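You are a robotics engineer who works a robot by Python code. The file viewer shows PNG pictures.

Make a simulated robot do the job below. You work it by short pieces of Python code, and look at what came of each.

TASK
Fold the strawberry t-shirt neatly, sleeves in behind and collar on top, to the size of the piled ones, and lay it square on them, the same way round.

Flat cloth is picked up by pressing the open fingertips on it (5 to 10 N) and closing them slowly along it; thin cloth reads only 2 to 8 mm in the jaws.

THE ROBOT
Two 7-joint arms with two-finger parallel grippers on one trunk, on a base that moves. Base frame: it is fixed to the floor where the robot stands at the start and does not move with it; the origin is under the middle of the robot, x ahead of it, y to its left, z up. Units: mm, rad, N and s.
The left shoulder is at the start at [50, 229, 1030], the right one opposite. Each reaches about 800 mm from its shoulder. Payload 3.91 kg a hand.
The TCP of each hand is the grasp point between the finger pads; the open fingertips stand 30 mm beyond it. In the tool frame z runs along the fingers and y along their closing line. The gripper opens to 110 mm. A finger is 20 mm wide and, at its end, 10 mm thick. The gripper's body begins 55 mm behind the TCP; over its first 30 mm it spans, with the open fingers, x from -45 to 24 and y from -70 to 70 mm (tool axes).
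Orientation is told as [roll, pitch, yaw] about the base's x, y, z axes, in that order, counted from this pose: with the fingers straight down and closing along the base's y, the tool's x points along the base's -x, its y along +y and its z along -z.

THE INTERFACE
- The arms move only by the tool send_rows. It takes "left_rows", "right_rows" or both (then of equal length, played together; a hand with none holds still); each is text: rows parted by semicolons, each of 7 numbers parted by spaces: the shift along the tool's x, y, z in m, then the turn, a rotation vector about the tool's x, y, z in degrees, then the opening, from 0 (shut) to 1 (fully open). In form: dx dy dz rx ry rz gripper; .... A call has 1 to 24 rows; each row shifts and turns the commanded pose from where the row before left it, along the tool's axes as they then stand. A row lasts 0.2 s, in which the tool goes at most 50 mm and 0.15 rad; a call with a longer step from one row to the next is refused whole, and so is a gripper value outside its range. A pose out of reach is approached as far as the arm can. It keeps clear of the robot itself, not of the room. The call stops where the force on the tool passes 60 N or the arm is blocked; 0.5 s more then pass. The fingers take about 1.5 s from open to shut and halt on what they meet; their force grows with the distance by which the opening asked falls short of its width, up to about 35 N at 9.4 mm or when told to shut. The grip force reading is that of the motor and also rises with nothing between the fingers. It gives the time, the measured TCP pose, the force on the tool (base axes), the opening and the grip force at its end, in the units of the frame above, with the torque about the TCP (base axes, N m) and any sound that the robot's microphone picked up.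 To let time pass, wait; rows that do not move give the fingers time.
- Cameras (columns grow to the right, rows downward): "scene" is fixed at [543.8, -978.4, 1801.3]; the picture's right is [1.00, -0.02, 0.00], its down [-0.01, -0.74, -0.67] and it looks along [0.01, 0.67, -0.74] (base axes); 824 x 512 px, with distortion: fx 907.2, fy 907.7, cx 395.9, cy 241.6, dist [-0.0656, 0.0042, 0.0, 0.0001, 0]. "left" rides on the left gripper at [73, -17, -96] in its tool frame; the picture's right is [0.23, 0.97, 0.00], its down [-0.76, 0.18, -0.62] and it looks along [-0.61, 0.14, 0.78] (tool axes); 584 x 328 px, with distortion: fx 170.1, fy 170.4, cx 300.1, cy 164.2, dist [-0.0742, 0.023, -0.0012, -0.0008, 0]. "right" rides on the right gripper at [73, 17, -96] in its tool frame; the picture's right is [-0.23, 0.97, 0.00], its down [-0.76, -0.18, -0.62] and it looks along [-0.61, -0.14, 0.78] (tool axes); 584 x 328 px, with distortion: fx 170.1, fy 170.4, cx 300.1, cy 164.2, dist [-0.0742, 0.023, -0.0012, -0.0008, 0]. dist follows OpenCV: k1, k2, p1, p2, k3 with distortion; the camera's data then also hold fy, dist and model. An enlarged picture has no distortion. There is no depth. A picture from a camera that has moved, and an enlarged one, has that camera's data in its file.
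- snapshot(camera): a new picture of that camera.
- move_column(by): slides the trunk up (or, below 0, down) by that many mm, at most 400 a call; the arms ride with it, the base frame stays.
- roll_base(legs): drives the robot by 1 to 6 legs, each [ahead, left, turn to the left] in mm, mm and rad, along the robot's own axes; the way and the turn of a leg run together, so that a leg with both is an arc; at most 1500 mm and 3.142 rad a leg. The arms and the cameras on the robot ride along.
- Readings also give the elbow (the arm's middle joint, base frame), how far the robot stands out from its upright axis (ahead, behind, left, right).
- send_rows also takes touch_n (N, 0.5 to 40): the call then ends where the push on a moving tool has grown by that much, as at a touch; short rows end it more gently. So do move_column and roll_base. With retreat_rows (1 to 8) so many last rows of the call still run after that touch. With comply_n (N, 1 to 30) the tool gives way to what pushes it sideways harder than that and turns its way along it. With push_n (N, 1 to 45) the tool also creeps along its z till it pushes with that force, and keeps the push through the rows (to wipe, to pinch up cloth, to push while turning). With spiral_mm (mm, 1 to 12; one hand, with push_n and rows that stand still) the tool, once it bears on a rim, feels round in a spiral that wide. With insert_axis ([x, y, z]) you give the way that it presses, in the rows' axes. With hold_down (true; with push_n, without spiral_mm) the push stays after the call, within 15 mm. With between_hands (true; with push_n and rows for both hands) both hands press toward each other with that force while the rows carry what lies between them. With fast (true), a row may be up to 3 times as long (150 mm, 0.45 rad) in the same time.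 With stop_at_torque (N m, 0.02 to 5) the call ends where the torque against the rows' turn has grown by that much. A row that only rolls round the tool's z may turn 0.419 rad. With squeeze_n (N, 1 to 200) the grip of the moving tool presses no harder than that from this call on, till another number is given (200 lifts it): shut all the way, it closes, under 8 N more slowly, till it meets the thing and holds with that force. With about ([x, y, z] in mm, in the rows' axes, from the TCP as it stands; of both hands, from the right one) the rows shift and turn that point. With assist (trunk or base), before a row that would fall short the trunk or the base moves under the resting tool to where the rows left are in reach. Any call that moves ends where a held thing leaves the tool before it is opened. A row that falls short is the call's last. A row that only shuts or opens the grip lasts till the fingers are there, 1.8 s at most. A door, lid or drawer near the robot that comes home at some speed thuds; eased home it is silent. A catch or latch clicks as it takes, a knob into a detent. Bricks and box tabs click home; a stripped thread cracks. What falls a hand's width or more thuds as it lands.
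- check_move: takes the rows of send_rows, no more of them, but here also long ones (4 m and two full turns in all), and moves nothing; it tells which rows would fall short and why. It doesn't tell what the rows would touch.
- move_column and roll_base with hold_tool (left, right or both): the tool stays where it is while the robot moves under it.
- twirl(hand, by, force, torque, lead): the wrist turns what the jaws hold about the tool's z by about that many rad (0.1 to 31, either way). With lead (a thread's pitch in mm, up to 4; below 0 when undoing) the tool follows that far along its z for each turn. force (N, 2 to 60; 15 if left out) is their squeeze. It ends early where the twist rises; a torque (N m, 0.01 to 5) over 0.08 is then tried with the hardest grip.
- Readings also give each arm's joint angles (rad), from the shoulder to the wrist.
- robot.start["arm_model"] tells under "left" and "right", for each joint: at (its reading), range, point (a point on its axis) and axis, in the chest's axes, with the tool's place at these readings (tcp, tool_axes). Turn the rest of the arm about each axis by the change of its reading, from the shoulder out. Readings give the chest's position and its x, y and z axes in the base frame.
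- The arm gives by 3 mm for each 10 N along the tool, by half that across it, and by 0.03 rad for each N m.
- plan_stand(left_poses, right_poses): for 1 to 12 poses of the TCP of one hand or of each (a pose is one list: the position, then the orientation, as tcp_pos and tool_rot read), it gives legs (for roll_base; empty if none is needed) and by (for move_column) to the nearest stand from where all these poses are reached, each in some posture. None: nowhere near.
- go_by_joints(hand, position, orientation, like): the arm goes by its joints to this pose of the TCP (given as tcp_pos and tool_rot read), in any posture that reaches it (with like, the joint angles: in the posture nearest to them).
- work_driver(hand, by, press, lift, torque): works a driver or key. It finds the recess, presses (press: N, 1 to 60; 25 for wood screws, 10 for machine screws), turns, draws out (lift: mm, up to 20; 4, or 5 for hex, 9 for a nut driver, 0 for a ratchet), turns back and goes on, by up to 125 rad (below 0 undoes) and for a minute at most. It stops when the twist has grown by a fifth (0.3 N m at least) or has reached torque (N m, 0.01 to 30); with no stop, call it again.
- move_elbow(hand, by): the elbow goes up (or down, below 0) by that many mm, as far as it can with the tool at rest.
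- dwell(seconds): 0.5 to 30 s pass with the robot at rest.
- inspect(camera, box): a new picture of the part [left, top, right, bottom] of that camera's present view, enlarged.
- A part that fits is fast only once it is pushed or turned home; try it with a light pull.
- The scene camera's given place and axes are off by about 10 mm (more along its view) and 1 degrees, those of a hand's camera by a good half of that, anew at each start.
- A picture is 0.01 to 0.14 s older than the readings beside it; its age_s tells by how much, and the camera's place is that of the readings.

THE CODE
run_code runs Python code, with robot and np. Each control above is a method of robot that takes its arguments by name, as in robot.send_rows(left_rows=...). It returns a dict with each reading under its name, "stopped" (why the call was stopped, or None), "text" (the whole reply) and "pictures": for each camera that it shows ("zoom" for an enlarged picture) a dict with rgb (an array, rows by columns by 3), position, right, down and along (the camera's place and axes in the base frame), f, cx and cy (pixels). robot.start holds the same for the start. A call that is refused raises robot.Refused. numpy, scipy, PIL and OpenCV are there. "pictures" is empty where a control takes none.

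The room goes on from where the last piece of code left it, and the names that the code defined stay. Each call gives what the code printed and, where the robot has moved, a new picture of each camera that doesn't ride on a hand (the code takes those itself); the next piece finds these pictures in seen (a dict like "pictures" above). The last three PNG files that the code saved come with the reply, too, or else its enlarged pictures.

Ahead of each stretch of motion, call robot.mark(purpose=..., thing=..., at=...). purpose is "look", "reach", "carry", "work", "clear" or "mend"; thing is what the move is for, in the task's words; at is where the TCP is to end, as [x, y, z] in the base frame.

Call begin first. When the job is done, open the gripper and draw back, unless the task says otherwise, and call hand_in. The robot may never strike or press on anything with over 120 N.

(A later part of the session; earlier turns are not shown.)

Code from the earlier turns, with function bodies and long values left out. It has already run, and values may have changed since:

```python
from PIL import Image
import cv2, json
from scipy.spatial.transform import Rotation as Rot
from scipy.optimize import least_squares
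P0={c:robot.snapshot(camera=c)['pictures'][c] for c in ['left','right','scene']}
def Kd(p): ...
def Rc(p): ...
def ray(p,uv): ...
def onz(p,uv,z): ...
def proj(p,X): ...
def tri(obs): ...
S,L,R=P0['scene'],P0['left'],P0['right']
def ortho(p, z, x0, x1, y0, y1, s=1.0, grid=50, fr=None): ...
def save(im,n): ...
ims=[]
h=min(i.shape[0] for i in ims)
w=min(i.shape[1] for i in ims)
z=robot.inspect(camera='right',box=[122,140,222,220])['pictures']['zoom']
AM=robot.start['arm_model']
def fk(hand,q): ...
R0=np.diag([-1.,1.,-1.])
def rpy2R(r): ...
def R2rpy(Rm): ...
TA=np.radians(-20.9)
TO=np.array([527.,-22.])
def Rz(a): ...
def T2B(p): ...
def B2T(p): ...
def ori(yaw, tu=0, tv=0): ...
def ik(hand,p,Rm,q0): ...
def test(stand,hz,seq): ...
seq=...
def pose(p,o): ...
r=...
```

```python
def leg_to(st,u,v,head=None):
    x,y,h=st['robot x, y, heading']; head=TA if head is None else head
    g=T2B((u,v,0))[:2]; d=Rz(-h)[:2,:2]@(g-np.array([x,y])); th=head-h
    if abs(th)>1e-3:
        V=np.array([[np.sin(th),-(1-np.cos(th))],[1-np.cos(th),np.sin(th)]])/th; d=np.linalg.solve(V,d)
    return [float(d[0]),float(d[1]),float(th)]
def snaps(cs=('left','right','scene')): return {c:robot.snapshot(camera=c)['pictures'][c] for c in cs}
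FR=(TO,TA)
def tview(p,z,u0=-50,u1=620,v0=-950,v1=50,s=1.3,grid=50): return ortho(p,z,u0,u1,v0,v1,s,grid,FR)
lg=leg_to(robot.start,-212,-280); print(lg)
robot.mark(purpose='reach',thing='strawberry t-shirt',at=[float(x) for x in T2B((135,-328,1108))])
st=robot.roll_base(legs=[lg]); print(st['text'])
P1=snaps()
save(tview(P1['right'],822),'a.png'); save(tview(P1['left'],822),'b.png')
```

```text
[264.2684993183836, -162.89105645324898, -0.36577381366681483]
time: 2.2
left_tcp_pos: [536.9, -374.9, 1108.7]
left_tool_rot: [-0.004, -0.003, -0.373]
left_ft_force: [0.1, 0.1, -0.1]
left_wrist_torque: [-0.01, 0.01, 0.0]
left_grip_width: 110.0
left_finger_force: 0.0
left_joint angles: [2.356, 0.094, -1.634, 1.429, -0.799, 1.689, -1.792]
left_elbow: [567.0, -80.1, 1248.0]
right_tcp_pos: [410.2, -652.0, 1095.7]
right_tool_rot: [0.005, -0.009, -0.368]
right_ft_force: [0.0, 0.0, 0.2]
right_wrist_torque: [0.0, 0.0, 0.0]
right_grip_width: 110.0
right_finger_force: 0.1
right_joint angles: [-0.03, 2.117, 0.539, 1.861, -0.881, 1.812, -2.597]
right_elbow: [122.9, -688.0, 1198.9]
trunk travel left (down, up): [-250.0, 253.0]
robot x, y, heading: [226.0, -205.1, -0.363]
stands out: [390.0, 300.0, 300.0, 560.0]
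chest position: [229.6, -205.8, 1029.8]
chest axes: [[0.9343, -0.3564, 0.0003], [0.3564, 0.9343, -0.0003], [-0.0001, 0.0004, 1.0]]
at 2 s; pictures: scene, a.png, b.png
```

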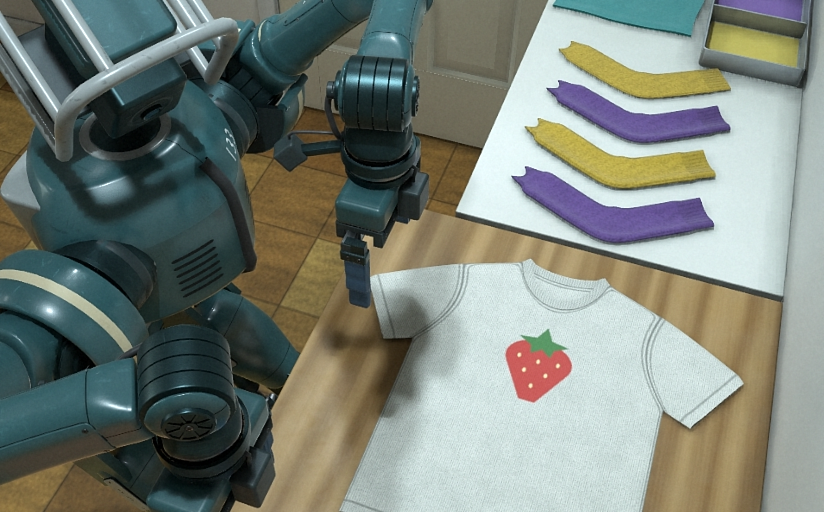

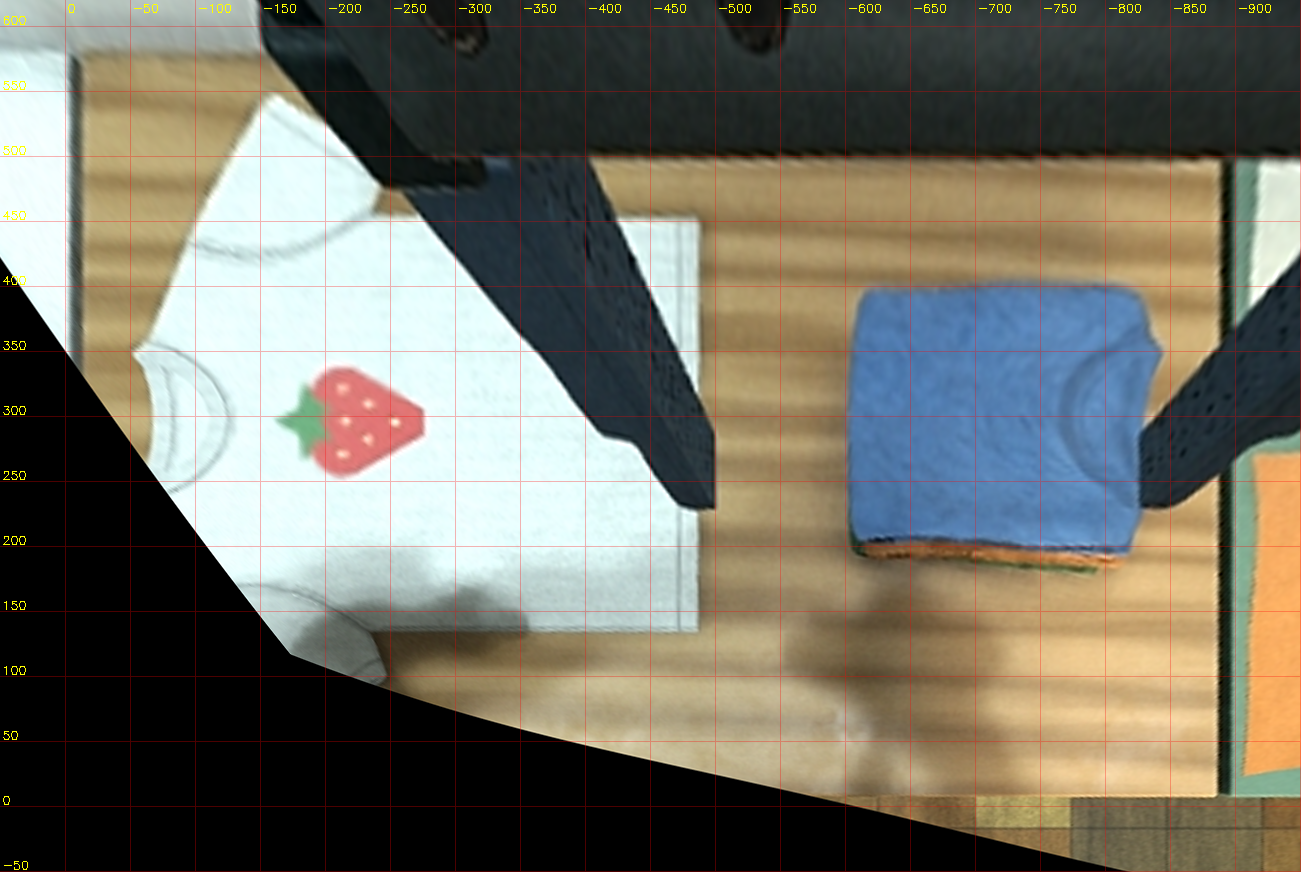

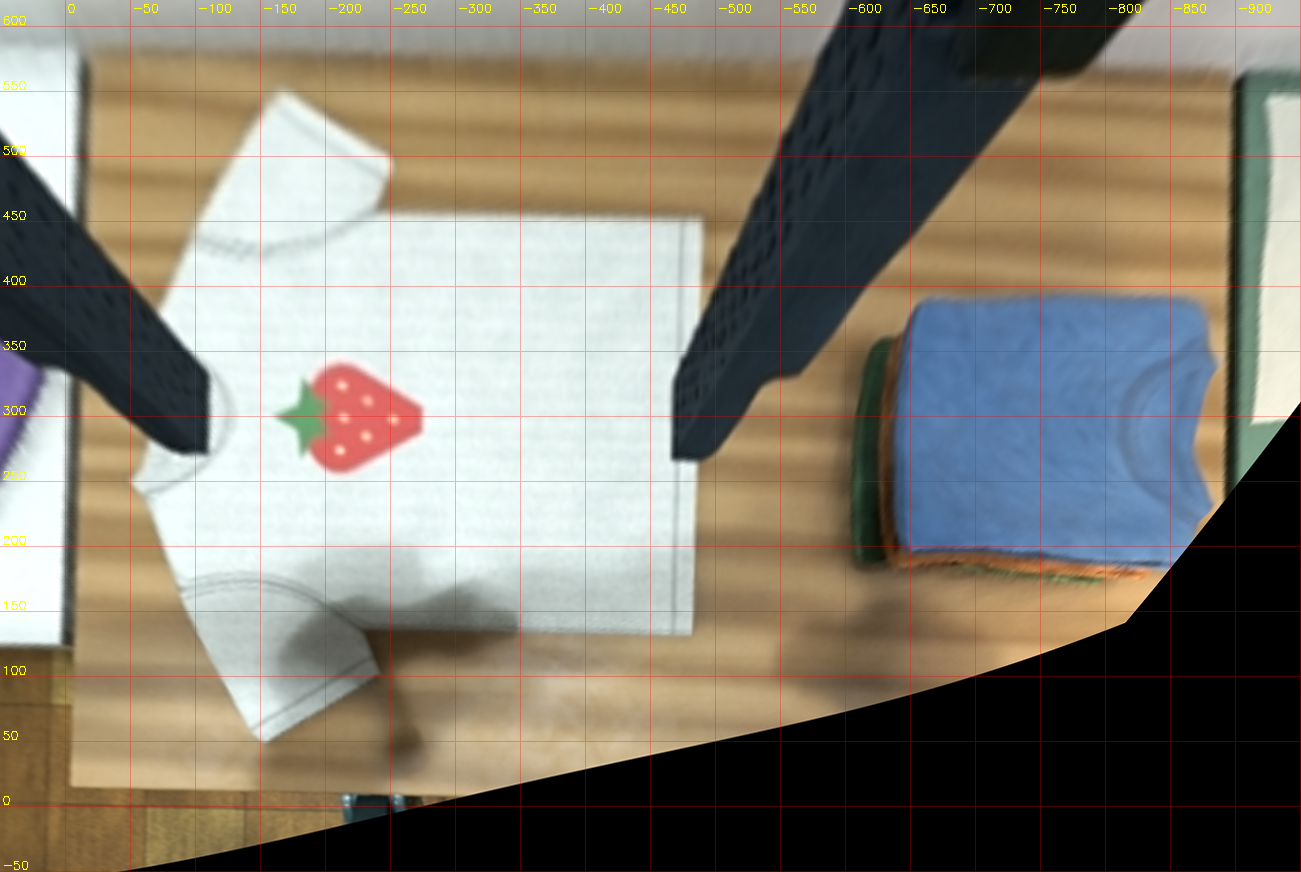

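```python
def zoom_on(cam,p,u0,u1,v0,v1,z):
    pts=[T2B((u,v,z)) for u in (u0,u1) for v in (v0,v1)]
    uv=proj(p,pts); H,W=p['rgb'].shape[:2]
    box=[max(0,uv[:,0].min()),max(0,uv[:,1].min()),min(W,uv[:,0].max()),min(H,uv[:,1].max())]
    return robot.inspect(camera=cam,box=[int(b) for b in box])['pictures']['zoom']
Z1={c:zoom_on(c,P1[c],160,400,-840,-570,860) for c in ('left','right')}
save(np.hstack([tview(Z1[c],865,140,420,-860,-560,2.5,20) for c in Z1]),'a.png')
save(np.vstack([cv2.resize(Z1[c]['rgb'],None,fx=2,fy=2,interpolation=cv2.INTER_CUBIC) for c in Z1]),'b.png')
save(tview(P1['scene'],822,-20,620,-560,50,1.6),'c.png')
```

```text
at 2 s; pictures: a.png, b.png, c.png
```

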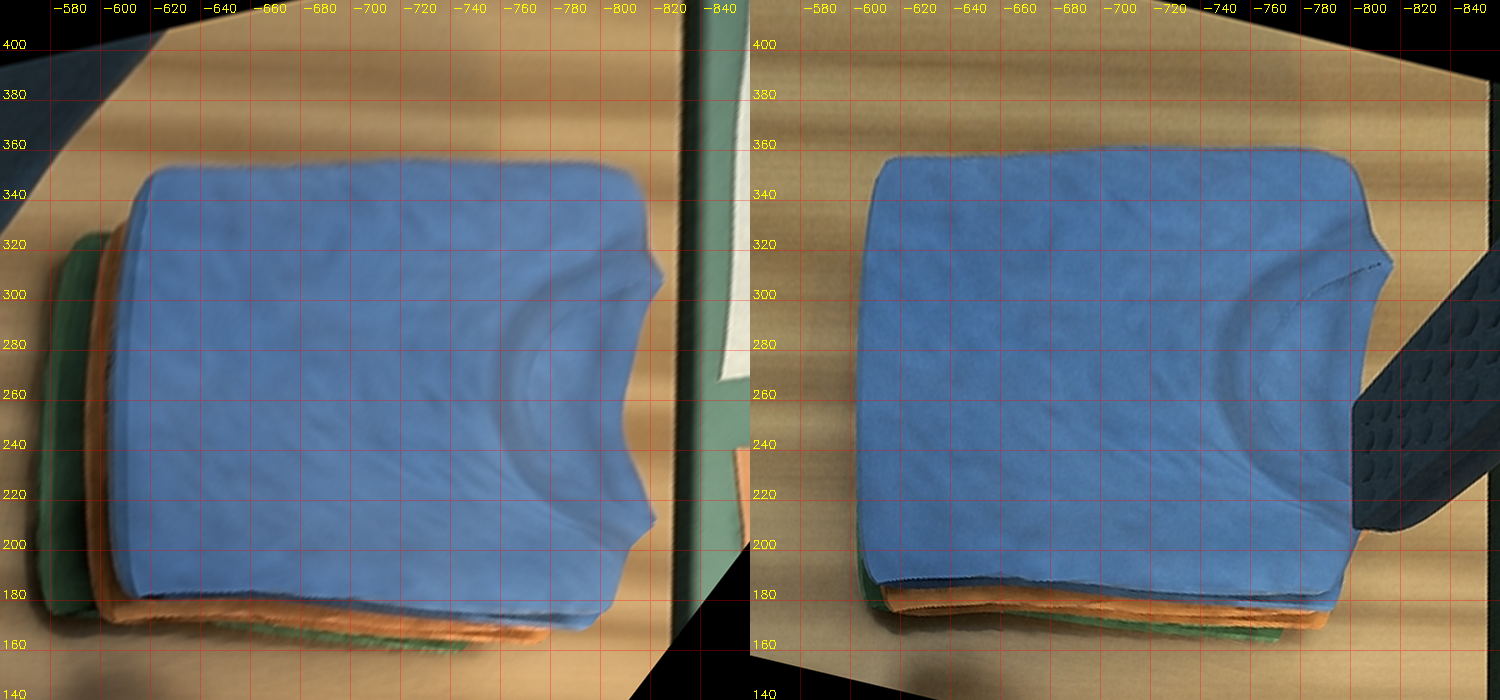

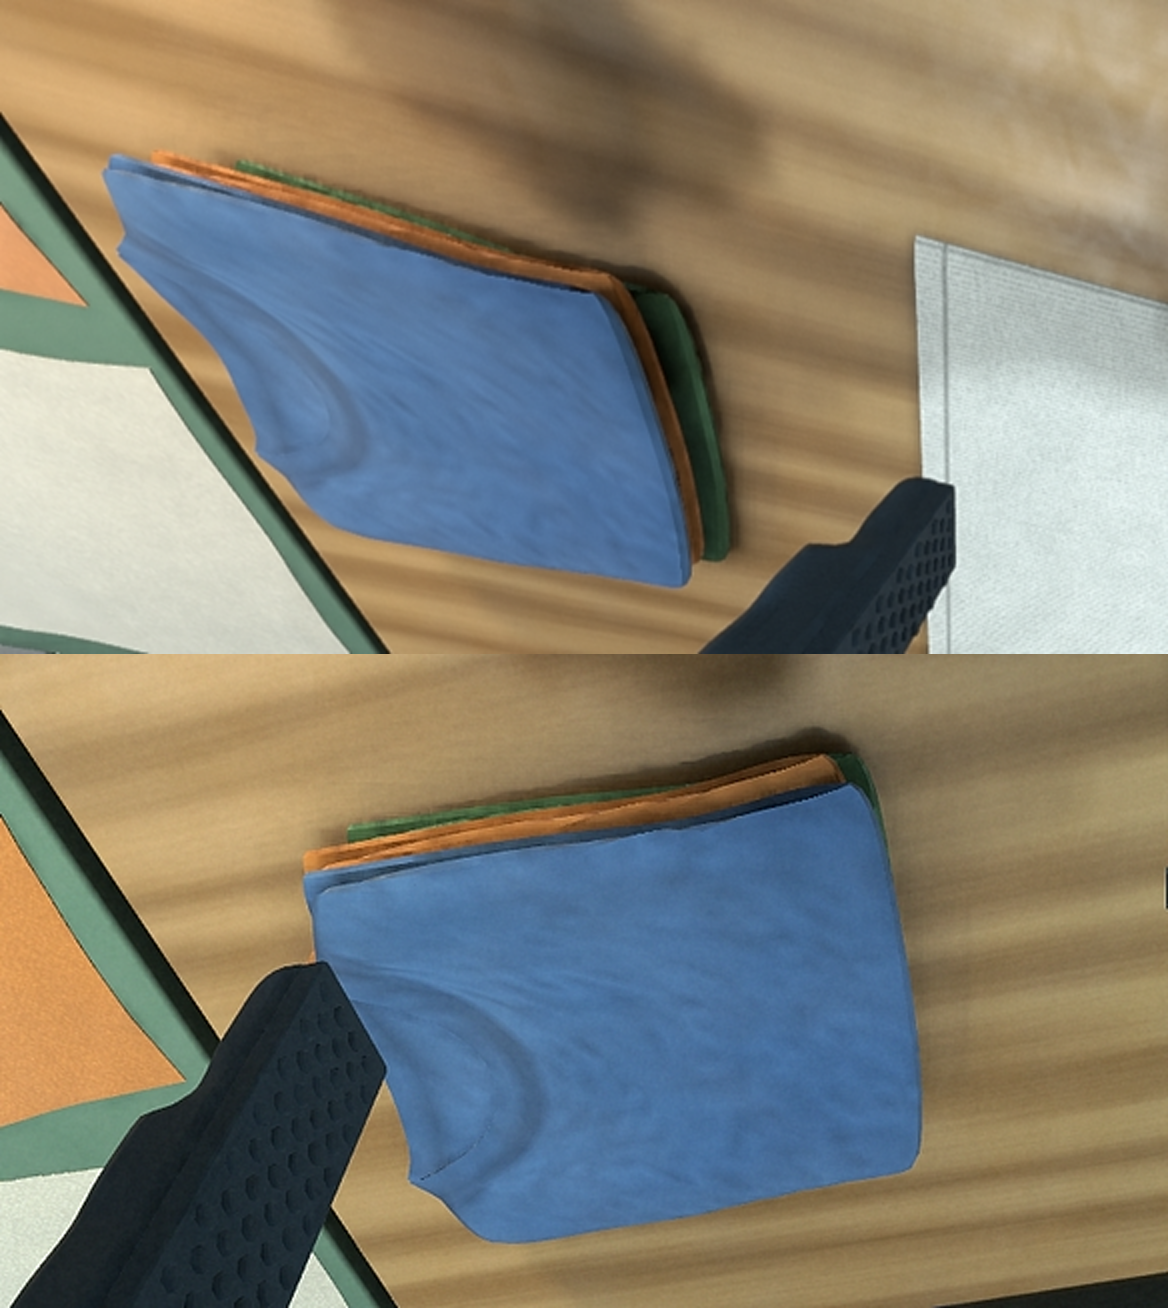

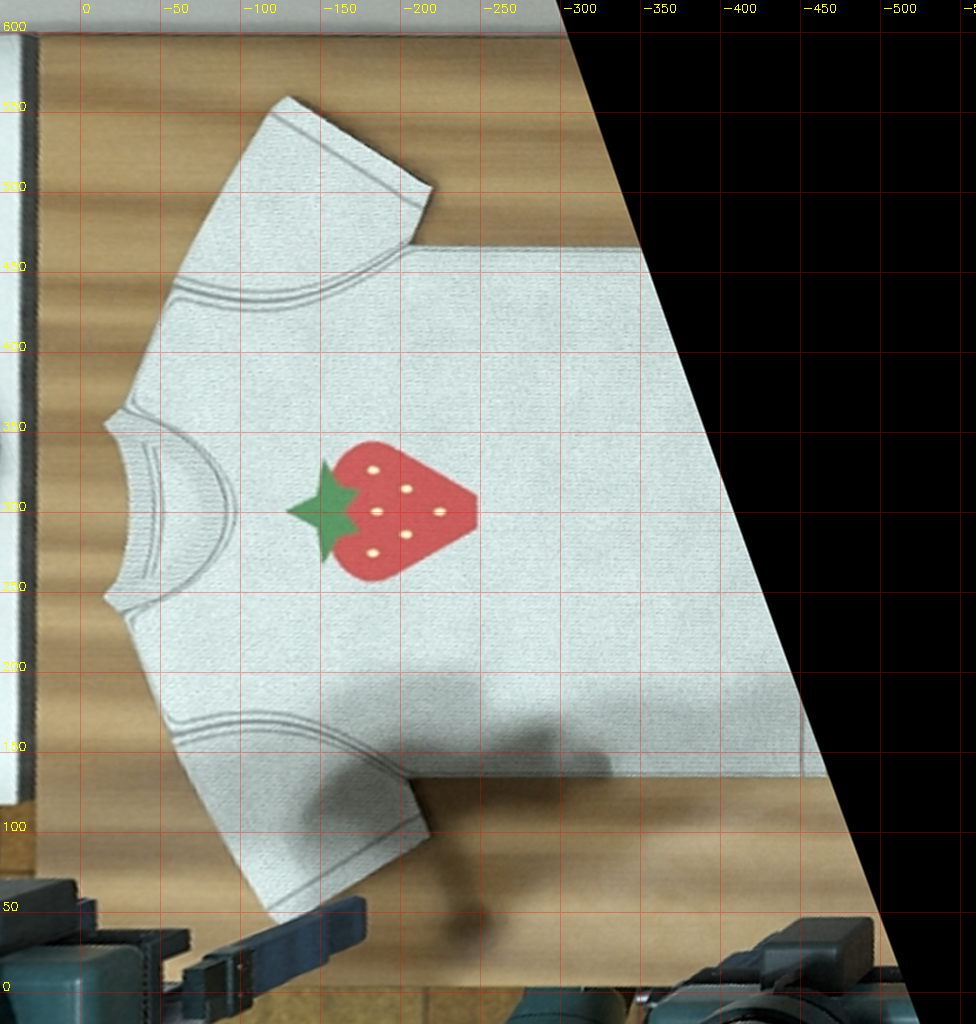

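```python
def o2px(p,c,r,z,u1,v1,s): return proj(p,T2B((u1-r/s,v1-c/s,z)))[0]
OBS=[]
def addo(cam,key,p,d,z=None,u1=None,v1=None,s=None,sig=1.0):
    for n,(c,r) in d.items():
        OBS.append((cam,key,p,n,np.array((c,r),float) if z is None else o2px(p,c,r,z,u1,v1,s),sig))
addo('scene','s',P1['scene'],dict(colF=(104,423),colN=(104,596),slFt=(288,96),slFl=(433,187),apF=(410,244),apN=(407,777),slNl=(431,837),seed=(377,511),leaf=(286,511),seedB=(440,511)),822,620,50,1.6)
addo('scene','s',S,dict(hemN=(339.5,511),slNt=(368.5,277.5),tc=(382,199)))
addo('right',1,P1['right'],dict(colF=(132,353),slFt=(272,93),apF=(374,215),apN=(374,631),slNl=(386,678),hemF=(699,217),hemN=(698,632),seed=(346,421),leaf=(276,421),seedB=(395,422),tr=(1217,796)),822,620,50,1.3,0.7)
addo('left',1,P1['left'],dict(colN=(131,482),slFt=(283,90),slFl=(393,160),apF=(376,211),apN=(364,629),slNl=(379,674),slNt=(264,743),hemF=(703,217),hemN=(692,635),seed=(344,418),leaf=(274,417),seedB=(393,420),tc=(71,786)),822,620,50,1.3,0.7)
addo('left',0,L,dict(tc=(295.5,149),hemN=(83.5,88.5),slNl=(197.5,131.5),slNt=(239,132.5),colN=(246,191.5),hemF=(95.5,174.5)),sig=0.8)
addo('right',0,R,dict(tc=(442.3,131.3),hemN=(254.5,152.5),apN=(345,161),slNl=(344.5,150.5)),sig=0.8)
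CAL={c:np.zeros(6) for c in ('left','right','scene')}
def corr(p,x):
    q=dict(p); M=Rc(p); M2=Rot.from_rotvec(x[:3]).as_matrix()@M
    q['right'],q['down'],q['along']=M2; q['position']=np.array(p['position'])+M.T@x[3:6]; return q
def ba(ztouch=None):
    names=sorted({o[3] for o in OBS}); cams=['left','right','scene']
    x0=[np.mean([onz(o[2],o[4],822)[:2] for o in OBS if o[3]==n],0) for n in names]
    keys=sorted({(o[0],o[1]) for o in OBS if o[0]!='scene'})
    def un(x): return {c:x[6*i:6*i+6] for i,c in enumerate(cams)},x[18],{k:x[19+3*i:22+3*i] for i,k in enumerate(keys)},x[19+3*len(keys):].reshape(-1,2)
    def f(x):
        C,z,D,X=un(x); r=[]
        for cam,key,p,n,uv,sg in OBS:
            pt=np.r_[X[names.index(n)],z-(3 if n in('tc','tr') else 0)]
            if cam!='scene': pt=pt-D[(cam,key)]
            r+=list((proj(corr(p,C[cam]),pt)[0]-uv)/sg)
        for c in cams: r+=list(C[c]/(np.array([.012]*3+[7,7,15]) if c=='scene' else np.array([.007]*3+[3.5]*3)))
        for k in keys: r+=list(D[k]/2.0)
        if ztouch: r.append((z-ztouch)/1.5)
        return np.array(r)
    s=least_squares(f,np.r_[np.zeros(18),822,np.zeros(3*len(keys)),np.ravel(x0)],x_scale='jac',loss='soft_l1')
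    C,z,D,X=un(s.x); print('z',z,'rms',np.sqrt(np.mean(s.fun**2)))
    for c in cams: CAL[c]=C[c].copy(); print(c,np.degrees(C[c][:3]).round(2),C[c][3:].round(1))
    print({k:v.round(1) for k,v in D.items()})
    for n,x in zip(names,X): print(n,B2T(np.r_[x,z])[:2].round(1))
ba()
cp=lambda c,p: corr(p,CAL[c])
for nm,a,b in [('collar tip',(663,277),(1393-750,263)),('fold near corner',(140,595),(878-750,581))]:
    X,e=tri([(cp('left',Z1['left']),o2px(Z1['left'],*a,865,420,-560,2.5)),(cp('right',Z1['right']),o2px(Z1['right'],*b,865,420,-560,2.5))]); print(nm,B2T(X),e)
```

```text
z 807.6370636152395 rms 0.495471689338507
left [ 0.17 -0.67  0.44] [ 0.8 -0.3  1.2]
right [-0.09  0.39 -0.18] [-0.4  0.3 -2.1]
scene [ 0.76  0.05 -0.55] [ 0.3  5.2 -4.7]
{('left', 0): array([0.4, 0.1, 0.5]), ('left', 1): array([-0.2,  0.3, -0.9]), ('right', 0): array([-0.3, -0.4,  0.9]), ('right', 1): array([ 0.1,  0.3, -0.3])}
apF [ 472.5 -226.1]
apN [ 138.8 -223.1]
colF [361.5 -34.3]
colN [253.1 -34.2]
hemF [ 467.4 -487.4]
hemN [ 137.1 -482.6]
leaf [ 306.3 -147.9]
seed [ 305.8 -203.8]
seedB [ 305.1 -242.8]
slFl [ 508.9 -240.1]
slFt [ 566.1 -150.2]
slNl [ 100.9 -234.5]
slNt [  46. -143.]
tc [ 9.2 11.8]
tr [   1.8 -901.4]
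collar tip [ 320.0954262  -826.50278325  856.76680491] [0.3, 0.3]
fold near corner [ 187.49922621 -613.1844836   861.36713155] [0.4, 0.6]
at 2 s; pictures: none, as the robot has not moved
```

```python
from scipy.spatial.transform import Slerp
def cur(hand,s=None):
    s=s or st
    return B2T(s[hand+'_tcp_pos']), Rz(-TA)@rpy2R(s[hand+'_tool_rot'])
def rows(hand,way,start=None):
    p,Rm=start or cur(hand); out=[]
    for (q,Rq,g) in way:
        q=np.array(q,float); d=Rm.T@(q-p)/1000; rv=np.degrees(Rot.from_matrix(Rm.T@Rq).as_rotvec())
        out.append(' '.join('%.5f'%x for x in d)+' '+' '.join('%.3f'%x for x in rv)+' %.3f'%g); p,Rm=q,Rq
    return '; '.join(out)
def ease(n):
    t=np.arange(1,n+1)/n; return 0.5*t+0.5*(1-np.cos(np.pi*t))/2
def line(p0,R0_,g0,p1,R1,g1,n,via=None):
    sl=Slerp([0,1],Rot.from_matrix([R0_,R1])); p0=np.array(p0,float);p1=np.array(p1,float); w=[]
    for t in ease(n):
        t=min(t,1.0)
        p=p0+(p1-p0)*t if via is None else (1-t)**2*p0+2*t*(1-t)*np.array(via,float)+t*t*p1
        w.append((p,sl(t).as_matrix(),g0+(g1-g0)*t))
    return w
def goto(hand,p,Rm,g,n,via=None):
    p0,R0_=cur(hand); return line(p0,R0_,min(1,st[hand+'_grip_width']/110),p,Rm,g,n,via)
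def show(s=None):
    s=s or st
    print('t',s['time'],'stopped',s['stopped'])
    for h in ('left','right'):
        p,Rm=cur(h,s); print(h,p.round(1),'z-axis',Rm[:,2].round(2),'F',(Rz(-TA)@np.array(s[h+'_ft_force'])).round(1),'w',s[h+'_grip_width'],'gf',s[h+'_finger_force'],'q',np.round(s[h+'_joint angles'],2))
def send(l=None,r=None,check=False,**k):
    global st
    a={}
    if l is not None: a['left_rows']=l if isinstance(l,str) else rows('left',l)
    if r is not None: a['right_rows']=r if isinstance(r,str) else rows('right',r)
    if check:
        print(robot.check_move(**a)['text']); return
    st=robot.send_rows(**a,**k); show()
    extra=[x for x in st['text'].split('\n') if not any(x.startswith(y) for y in ('time','left_','right_','trunk','robot x','stands','chest'))]
    if extra: print(extra)
def mark(purpose,p,thing='strawberry t-shirt'): robot.mark(purpose=purpose,thing=thing,at=[float(x) for x in T2B(p).round(1)])
ZT=805
wl=goto('left',(392,-84,ZT+75),ori(90),50/110,16,via=(340,-120,1050))
wr=goto('right',(391,-464,ZT+75),ori(-90),50/110,16,via=(340,-490,1050))
send(wl,wr,check=True)
```

```text
right hand would fall short: row 11, 12, 13, 14, 15, 16 (row 11: joint 1, 2 at its end (1 is at the shoulder); short by 25.0 mm and 0.105 rad; another posture of the arm reaches the last pose; with assist the robot looks for a place from which the rows are in reach)
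at 2 s; pictures: scene
```

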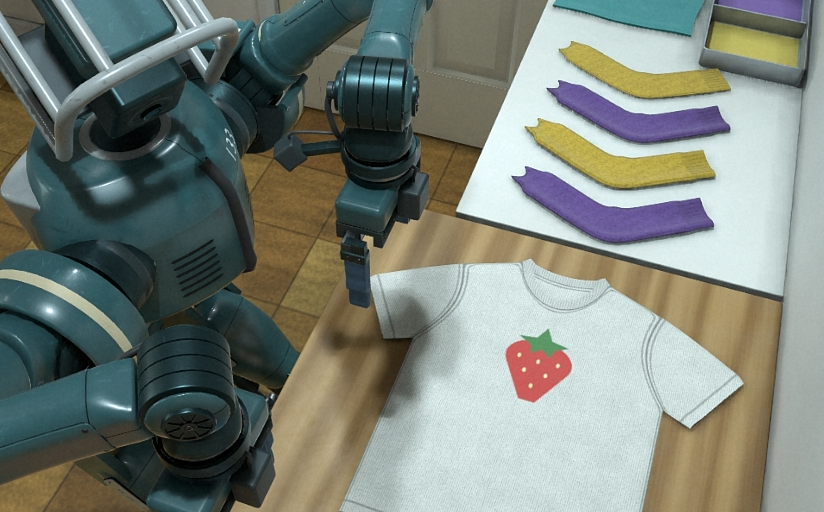

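```python
def chest(s=None):
    s=s or st; return B2T(s['chest position'])
c0=chest(); print(c0)
qL,e=ik('left',np.array((392,-84,ZT+75))-c0,ori(90),np.array([1.9,0.4,-1.9,1.0,-1.2,1.3,-1.1])); print(qL.round(2),e)
best=[]
for q3 in (-1.9,1.9):
  for q5 in (-1.2,1.2):
    for q6 in (-1.3,1.3):
        q,e=ik('right',np.array((391,-464,ZT+75))-c0,ori(-90),np.array([1.9,0.5,q3,1.0,q5,q6,-1.1])); print(q3,q5,q6,q.round(2),round(e,1),(fk('right',q)[2][3]+c0).round())
```

```text
[-212.26396639 -277.80066338 1029.8       ]
[ 1.83  0.38 -1.99  0.98 -1.19  1.45 -1.05] 0.0002820070202614296
-1.9 -1.2 -1.3 [ 1.99  0.27 -2.37  0.99 -0.84  1.3  -1.13] 0.0 [ 120. -576. 1138.]
-1.9 -1.2 1.3 [ 1.83  0.37 -1.98  0.99 -1.19  1.45 -1.03] 0.0 [ 125. -602. 1098.]
-1.9 1.2 -1.3 [ 2.2   0.38 -2.52  1.79  1.35 -0.71 -2.95] 141.4 [  83. -612. 1188.]
-1.9 1.2 1.3 [ 2.03  0.22 -2.52  0.99 -0.69  1.25 -1.18] 0.0 [ 118. -562. 1151.]
1.9 -1.2 -1.3 [ 2.01 -0.35  2.52  0.92 -2.39 -1.31  1.33] 6.5 [ 112. -411. 1140.]
1.9 -1.2 1.3 [ 2.01 -0.35  2.52  0.92  0.75  1.31 -1.82] 6.6 [ 112. -411. 1140.]
1.9 1.2 -1.3 [ 2.01 -0.35  2.52  0.92 -2.39 -1.31  1.33] 6.5 [ 112. -411. 1140.]
1.9 1.2 1.3 [ 2.01 -0.35  2.52  0.92  0.75  1.31 -1.82] 6.6 [ 112. -411. 1140.]
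at 2 s; pictures: none, as the robot has not moved
```

```python
qR=np.array([1.83,0.37,-1.98,0.99,-1.19,1.45,-1.03]); q0=np.array(st['right_joint angles'])
for t in np.linspace(0,1,9):
    p,Rm,pts=fk('right',q0+(qR-q0)*t); print(round(t,2),(p+c0).round(),Rm[:,2].round(2),'elbow',(pts[3]+c0).round())
```

```text
0.0 [ 115. -630. 1095.] [ 0.01  0.01 -1.  ] elbow [-140. -766. 1199.]
0.12 [ 125. -697. 1062.] [ 0.08  0.25 -0.96] elbow [-164. -799. 1136.]
0.25 [ 147. -728. 1002.] [ 0.12  0.47 -0.88] elbow [-158. -815. 1067.]
0.38 [ 186. -714.  936.] [ 0.09  0.62 -0.78] elbow [-122. -814. 1009.]
0.5 [ 234. -661.  882.] [ 0.01  0.7  -0.72] elbow [ -65. -796.  972.]
0.62 [ 278. -588.  848.] [-0.1   0.68 -0.73] elbow [   1. -763.  964.]
0.75 [ 314. -518.  834.] [-0.18  0.55 -0.82] elbow [  62. -717.  987.]
0.88 [ 348. -474.  840.] [-0.16  0.32 -0.93] elbow [ 107. -662. 1035.]
1.0 [ 390. -461.  879.] [-0.    0.01 -1.  ] elbow [ 126. -602. 1098.]
at 2 s; pictures: none, as the robot has not moved
```

```python
pm=np.array((345,-468,1010.))
qm,e=ik('right',pm-c0,ori(-90),np.array([2.0,0.5,-1.98,1.3,-1.19,1.45,-0.9])); print(qm.round(2),e)
print([ (fk('right',q0+(qm-q0)*t)[0]+c0).round().tolist() for t in np.linspace(0,1,7)])
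mark('reach',(391,-464,ZT+32))
st=robot.go_by_joints(hand='right',position=[float(x) for x in T2B(pm)],orientation=[float(x) for x in R2rpy(Rz(TA)@ori(-90))],like=[float(x) for x in qm]); show()
wl=goto('left',(392,-84,ZT+70),ori(90),50/110,15,via=(340,-120,1050))
wr=goto('right',(391,-464,ZT+70),ori(-90),50/110,15,via=(385,-464,970))
send(wl,wr,check=True)
P2=snaps()
save(tview(cp('right',P2['right']),ZT+3),'a.png')
```

```text
[ 2.09  0.45 -1.94  1.13 -1.1   1.66 -0.96] 0.0007620817672222852
[[115.0, -630.0, 1095.0], [120.0, -706.0, 1058.0], [155.0, -715.0, 993.0], [216.0, -657.0, 946.0], [272.0, -566.0, 936.0], [311.0, -492.0, 954.0], [345.0, -468.0, 1010.0]]
t 7.0 stopped None
left [ 135.8 -326.7 1108.7] z-axis [ 0. -0. -1.] F [-0.1  0.1 -0.1] w 110.0 gf 0.0 q [ 2.35  0.09 -1.63  1.43 -0.8   1.69 -1.79]
right [ 345.5 -468.5 1010. ] z-axis [-0. -0. -1.] F [-0.1 -0.1  0. ] w 110.0 gf 0.0 q [ 2.06  0.46 -1.9   1.13 -1.14  1.68 -0.95]
every row is in reach
at 7 s; pictures: scene, a.png
```

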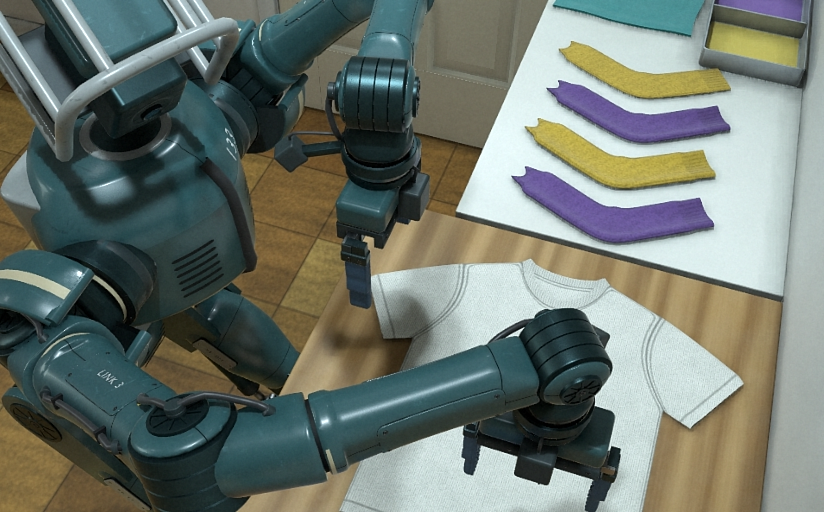

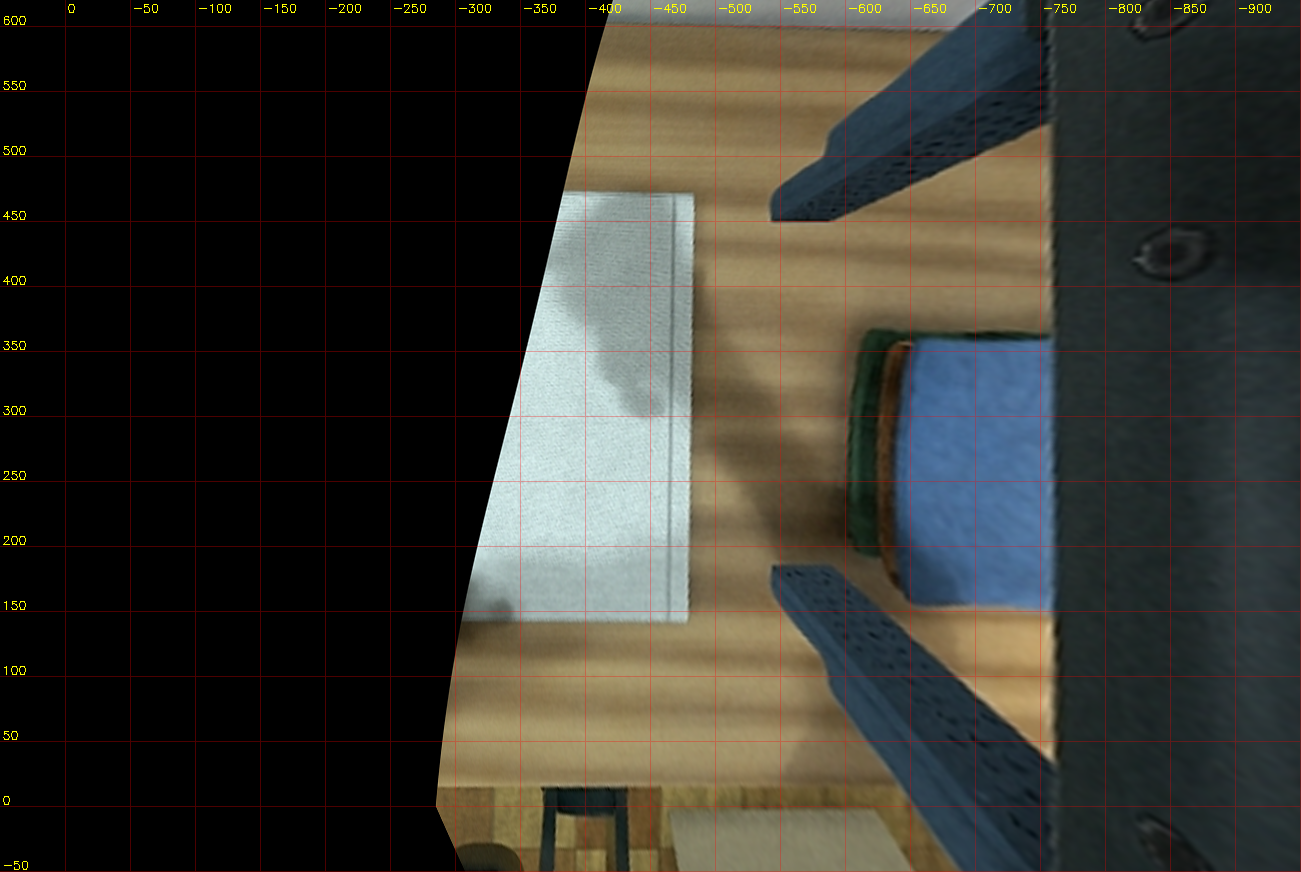

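```python
mark('reach',(393,-84,ZT+32))
wl=goto('left',(393,-84,ZT+62),ori(90),50/110,15,via=(340,-120,1050))
wr=goto('right',(395,-460,ZT+62),ori(-90),50/110,15,via=(390,-460,970))
send(wl,wr)
P3=snaps()
a=tview(cp('left',P3['left']),ZT+3,200,580,-200,50,2.5,20); b=tview(cp('right',P3['right']),ZT+3,200,580,-620,-370,2.5,20)
save(np.hstack([a,b]),'a.png'); save(cv2.resize(np.hstack([P3['left']['rgb'],P3['right']['rgb']]),None,fx=1.4,fy=1.4,interpolation=cv2.INTER_CUBIC),'b.png')
```

```text
t 10.4 stopped None
left [392.7 -84.  866.7] z-axis [-0. -0. -1.] F [-0.3 -0.1  0. ] w 49.8 gf 0.1 q [ 1.88  0.35 -2.15  0.98 -1.06  1.36 -1.08]
right [ 395.4 -459.6  866.9] z-axis [ 0. -0. -1.] F [ 0.1 -0.1  0.2] w 49.8 gf 0.0 q [ 1.78  0.36 -1.94  0.96 -1.24  1.45 -1.02]
["left joints allow a turn about the tool's z of: [1.92, -4.189]", "right joints allow a turn about the tool's z of: [4.189, -1.92]"]
at 10 s; pictures: scene, a.png, b.png
```

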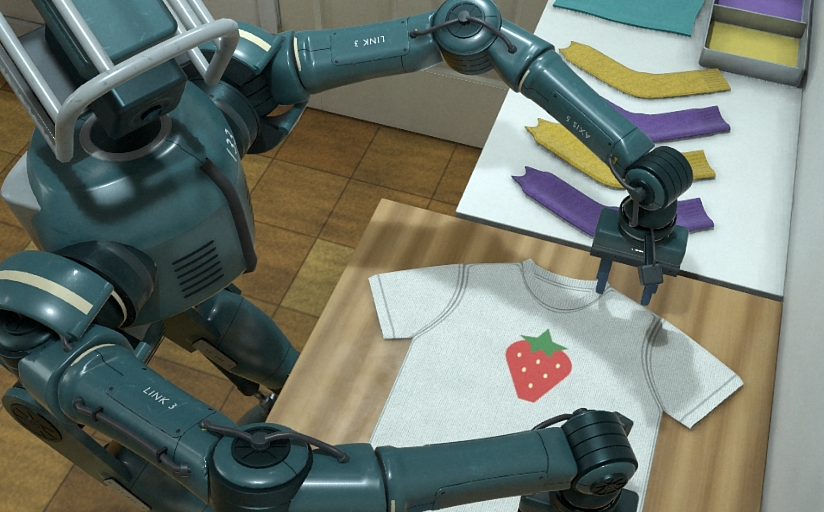

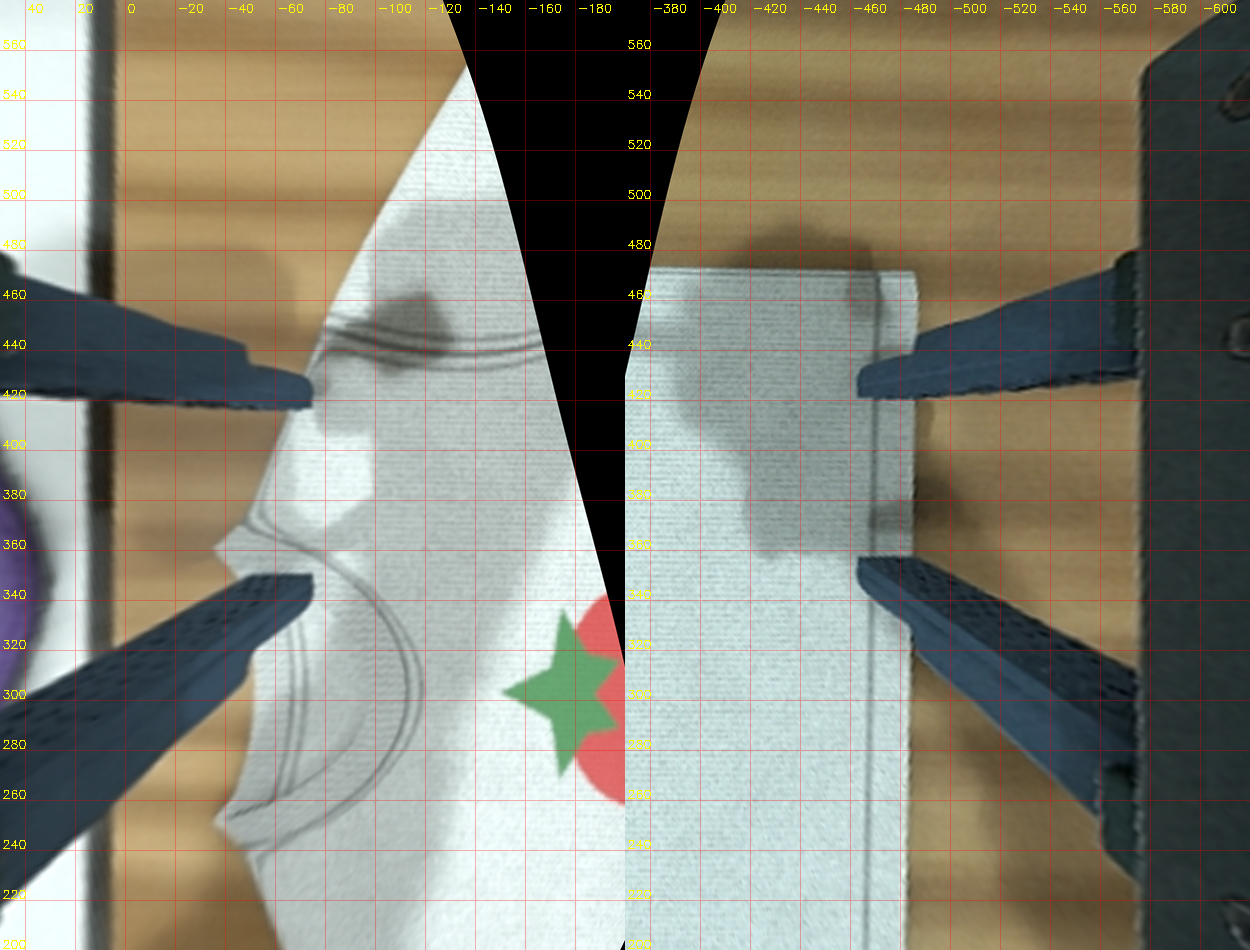

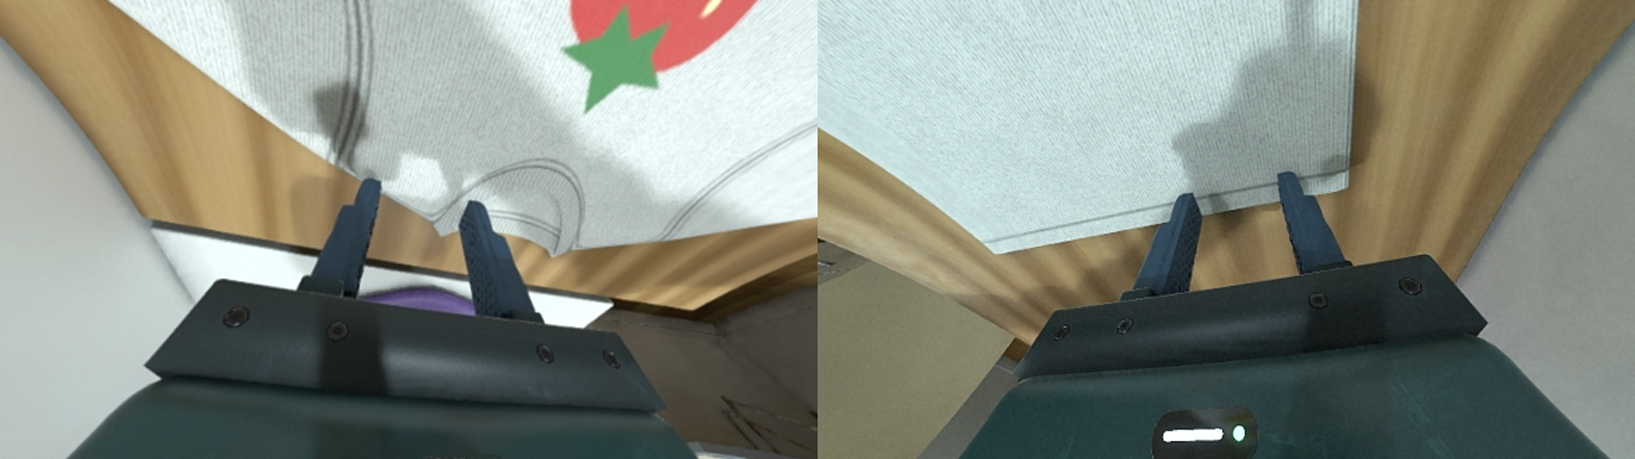

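```python
g=50/110
send(goto('left',(397,-84,ZT+42),ori(90),g,2),goto('right',(396,-461,ZT+42),ori(-90),g,2))
still=lambda gs:'; '.join('0 0 0 0 0 0 %.3f'%x for x in gs)
send(still([g]*4),still([g]*4),push_n=7)
```

```text
t 11.2 stopped None
left [397.4 -83.4 847.9] z-axis [-0.  0. -1.] F [-0.2 -0.1  0. ] w 49.8 gf 0.1 q [ 1.84  0.34 -2.15  0.95 -1.07  1.34 -1.09]
right [ 395.8 -461.1  847.3] z-axis [-0.    0.01 -1.  ] F [-0.1 -0.   0.1] w 49.8 gf 0.1 q [ 1.75  0.36 -1.94  0.96 -1.25  1.42 -1.03]
["left joints allow a turn about the tool's z of: [1.92, -4.189]", "right joints allow a turn about the tool's z of: [4.189, -1.92]"]
t 12.4 stopped None
left [397.3 -83.5 836.9] z-axis [-0. -0. -1.] F [-0.  -0.2  1.1] w 49.8 gf 0.0 q [ 1.82  0.34 -2.16  0.95 -1.08  1.32 -1.09]
right [ 396.2 -460.9  836.6] z-axis [ 0.    0.01 -1.  ] F [ 0.  -0.1  1.3] w 49.7 gf 0.1 q [ 1.73  0.36 -1.94  0.96 -1.26  1.4  -1.03]
["left joints allow a turn about the tool's z of: [1.92, -4.189]", "right joints allow a turn about the tool's z of: [4.189, -1.92]"]
at 12 s; pictures: scene
```

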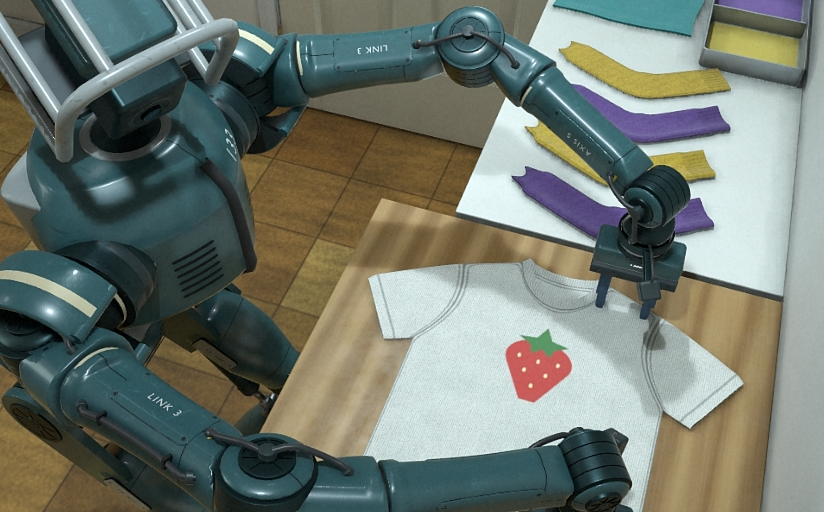

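```python
gs=[g]*5+list(np.linspace(g,0,11)[1:])+[0,0]
send(still(gs),still(gs),push_n=7)
def hands(name='b.png',box=None):
    if box is None:
        P=snaps(); save(cv2.resize(np.hstack([P['left']['rgb'],P['right']['rgb']]),None,fx=1.4,fy=1.4,interpolation=cv2.INTER_CUBIC),name); return P
    save(cv2.resize(np.hstack([robot.inspect(camera=c,box=box)['pictures']['zoom']['rgb'] for c in ('left','right')]),None,fx=1.4,fy=1.4,interpolation=cv2.INTER_CUBIC),name)
P4=hands(); hands('c.png',[200,80,400,230])
```

```text
t 18.1 stopped None
left [396.8 -84.2 836.3] z-axis [ 0. -0. -1.] F [-2.1 -0.2  7.6] w 3.8 gf 35.8 q [ 1.82  0.34 -2.15  0.95 -1.08  1.32 -1.09]
right [ 396.4 -460.3  836. ] z-axis [ 0.    0.01 -1.  ] F [0.5 1.  6.5] w 3.4 gf 35.1 q [ 1.73  0.36 -1.94  0.95 -1.26  1.4  -1.03]
["left joints allow a turn about the tool's z of: [1.92, -4.189]", "right joints allow a turn about the tool's z of: [4.189, -1.92]"]
at 18 s; pictures: scene, b.png, c.png
```

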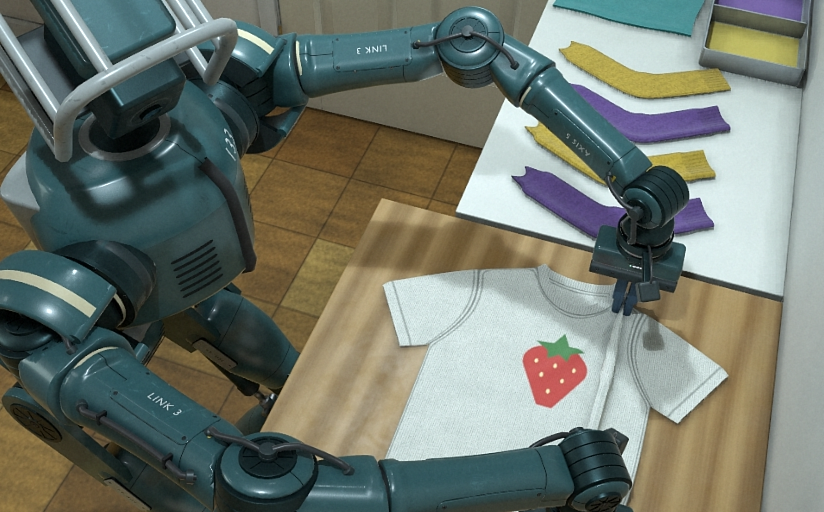

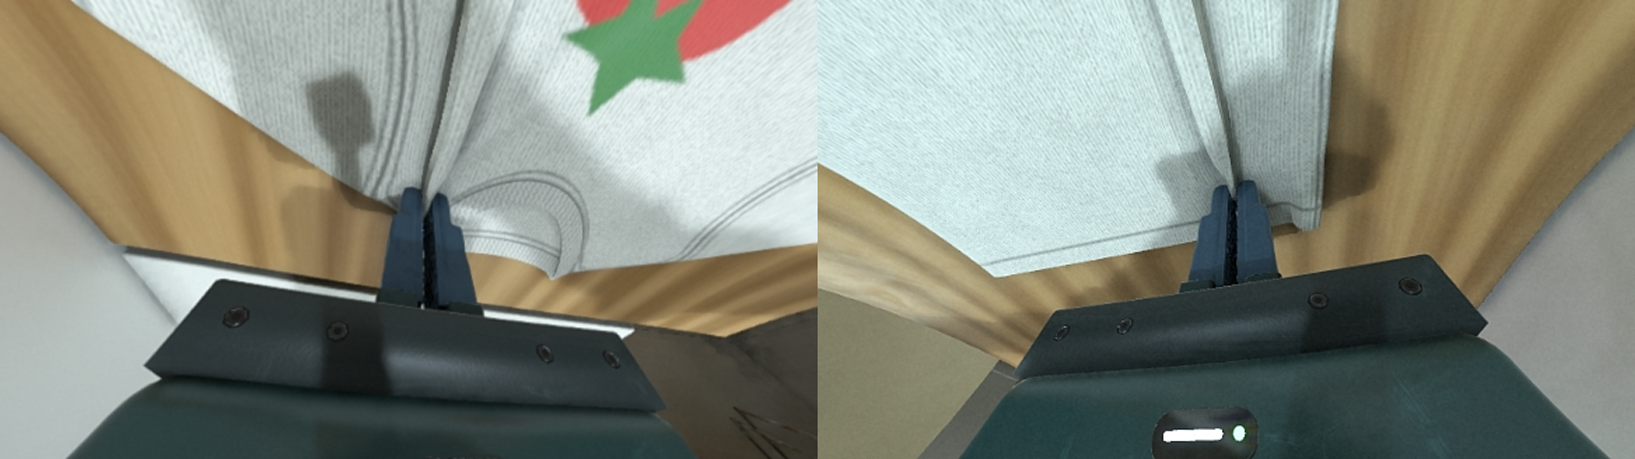

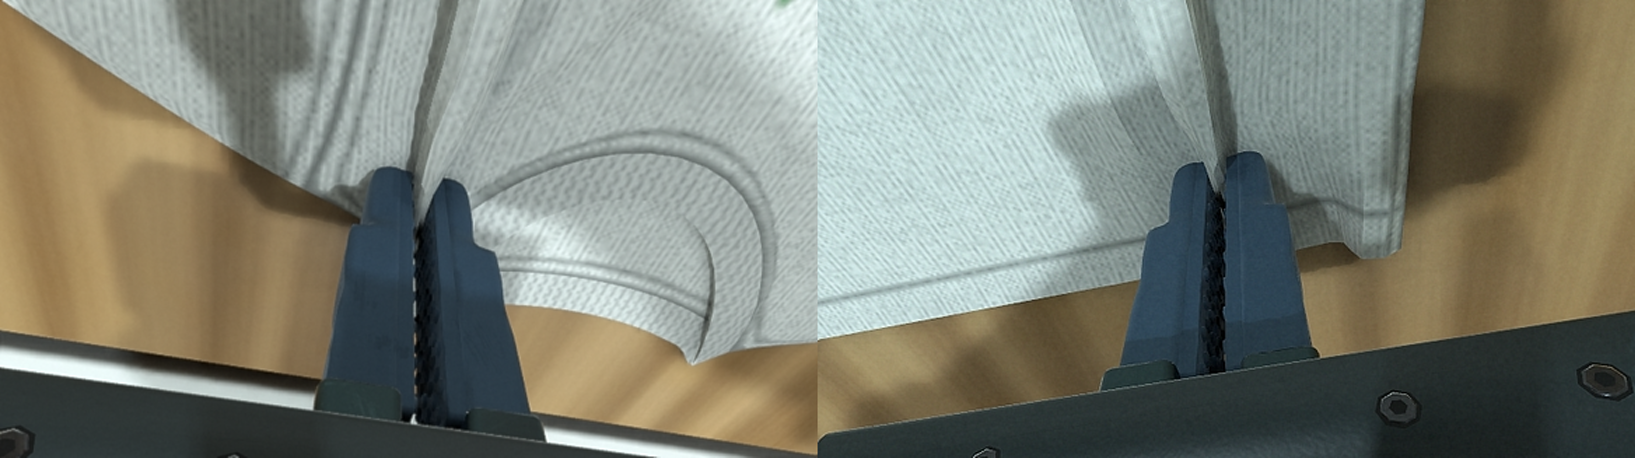

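```python
mark('work',(470,-84,1185))
st=robot.move_column(by=140); show()
P5=hands()
```

```text
t 20.3 stopped None
left [397.3 -84.  970.7] z-axis [ 0. -0. -1.] F [-0.3 -0.6 -0.2] w 3.8 gf 34.8 q [ 1.8   0.34 -2.15  0.96 -1.09  1.31 -1.08]
right [ 396.4 -461.   970.4] z-axis [-0.  0. -1.] F [-0.3  0.5 -0.1] w 3.4 gf 35.1 q [ 1.71  0.36 -1.93  0.95 -1.27  1.4  -1.03]
at 20 s; pictures: scene, b.png
```

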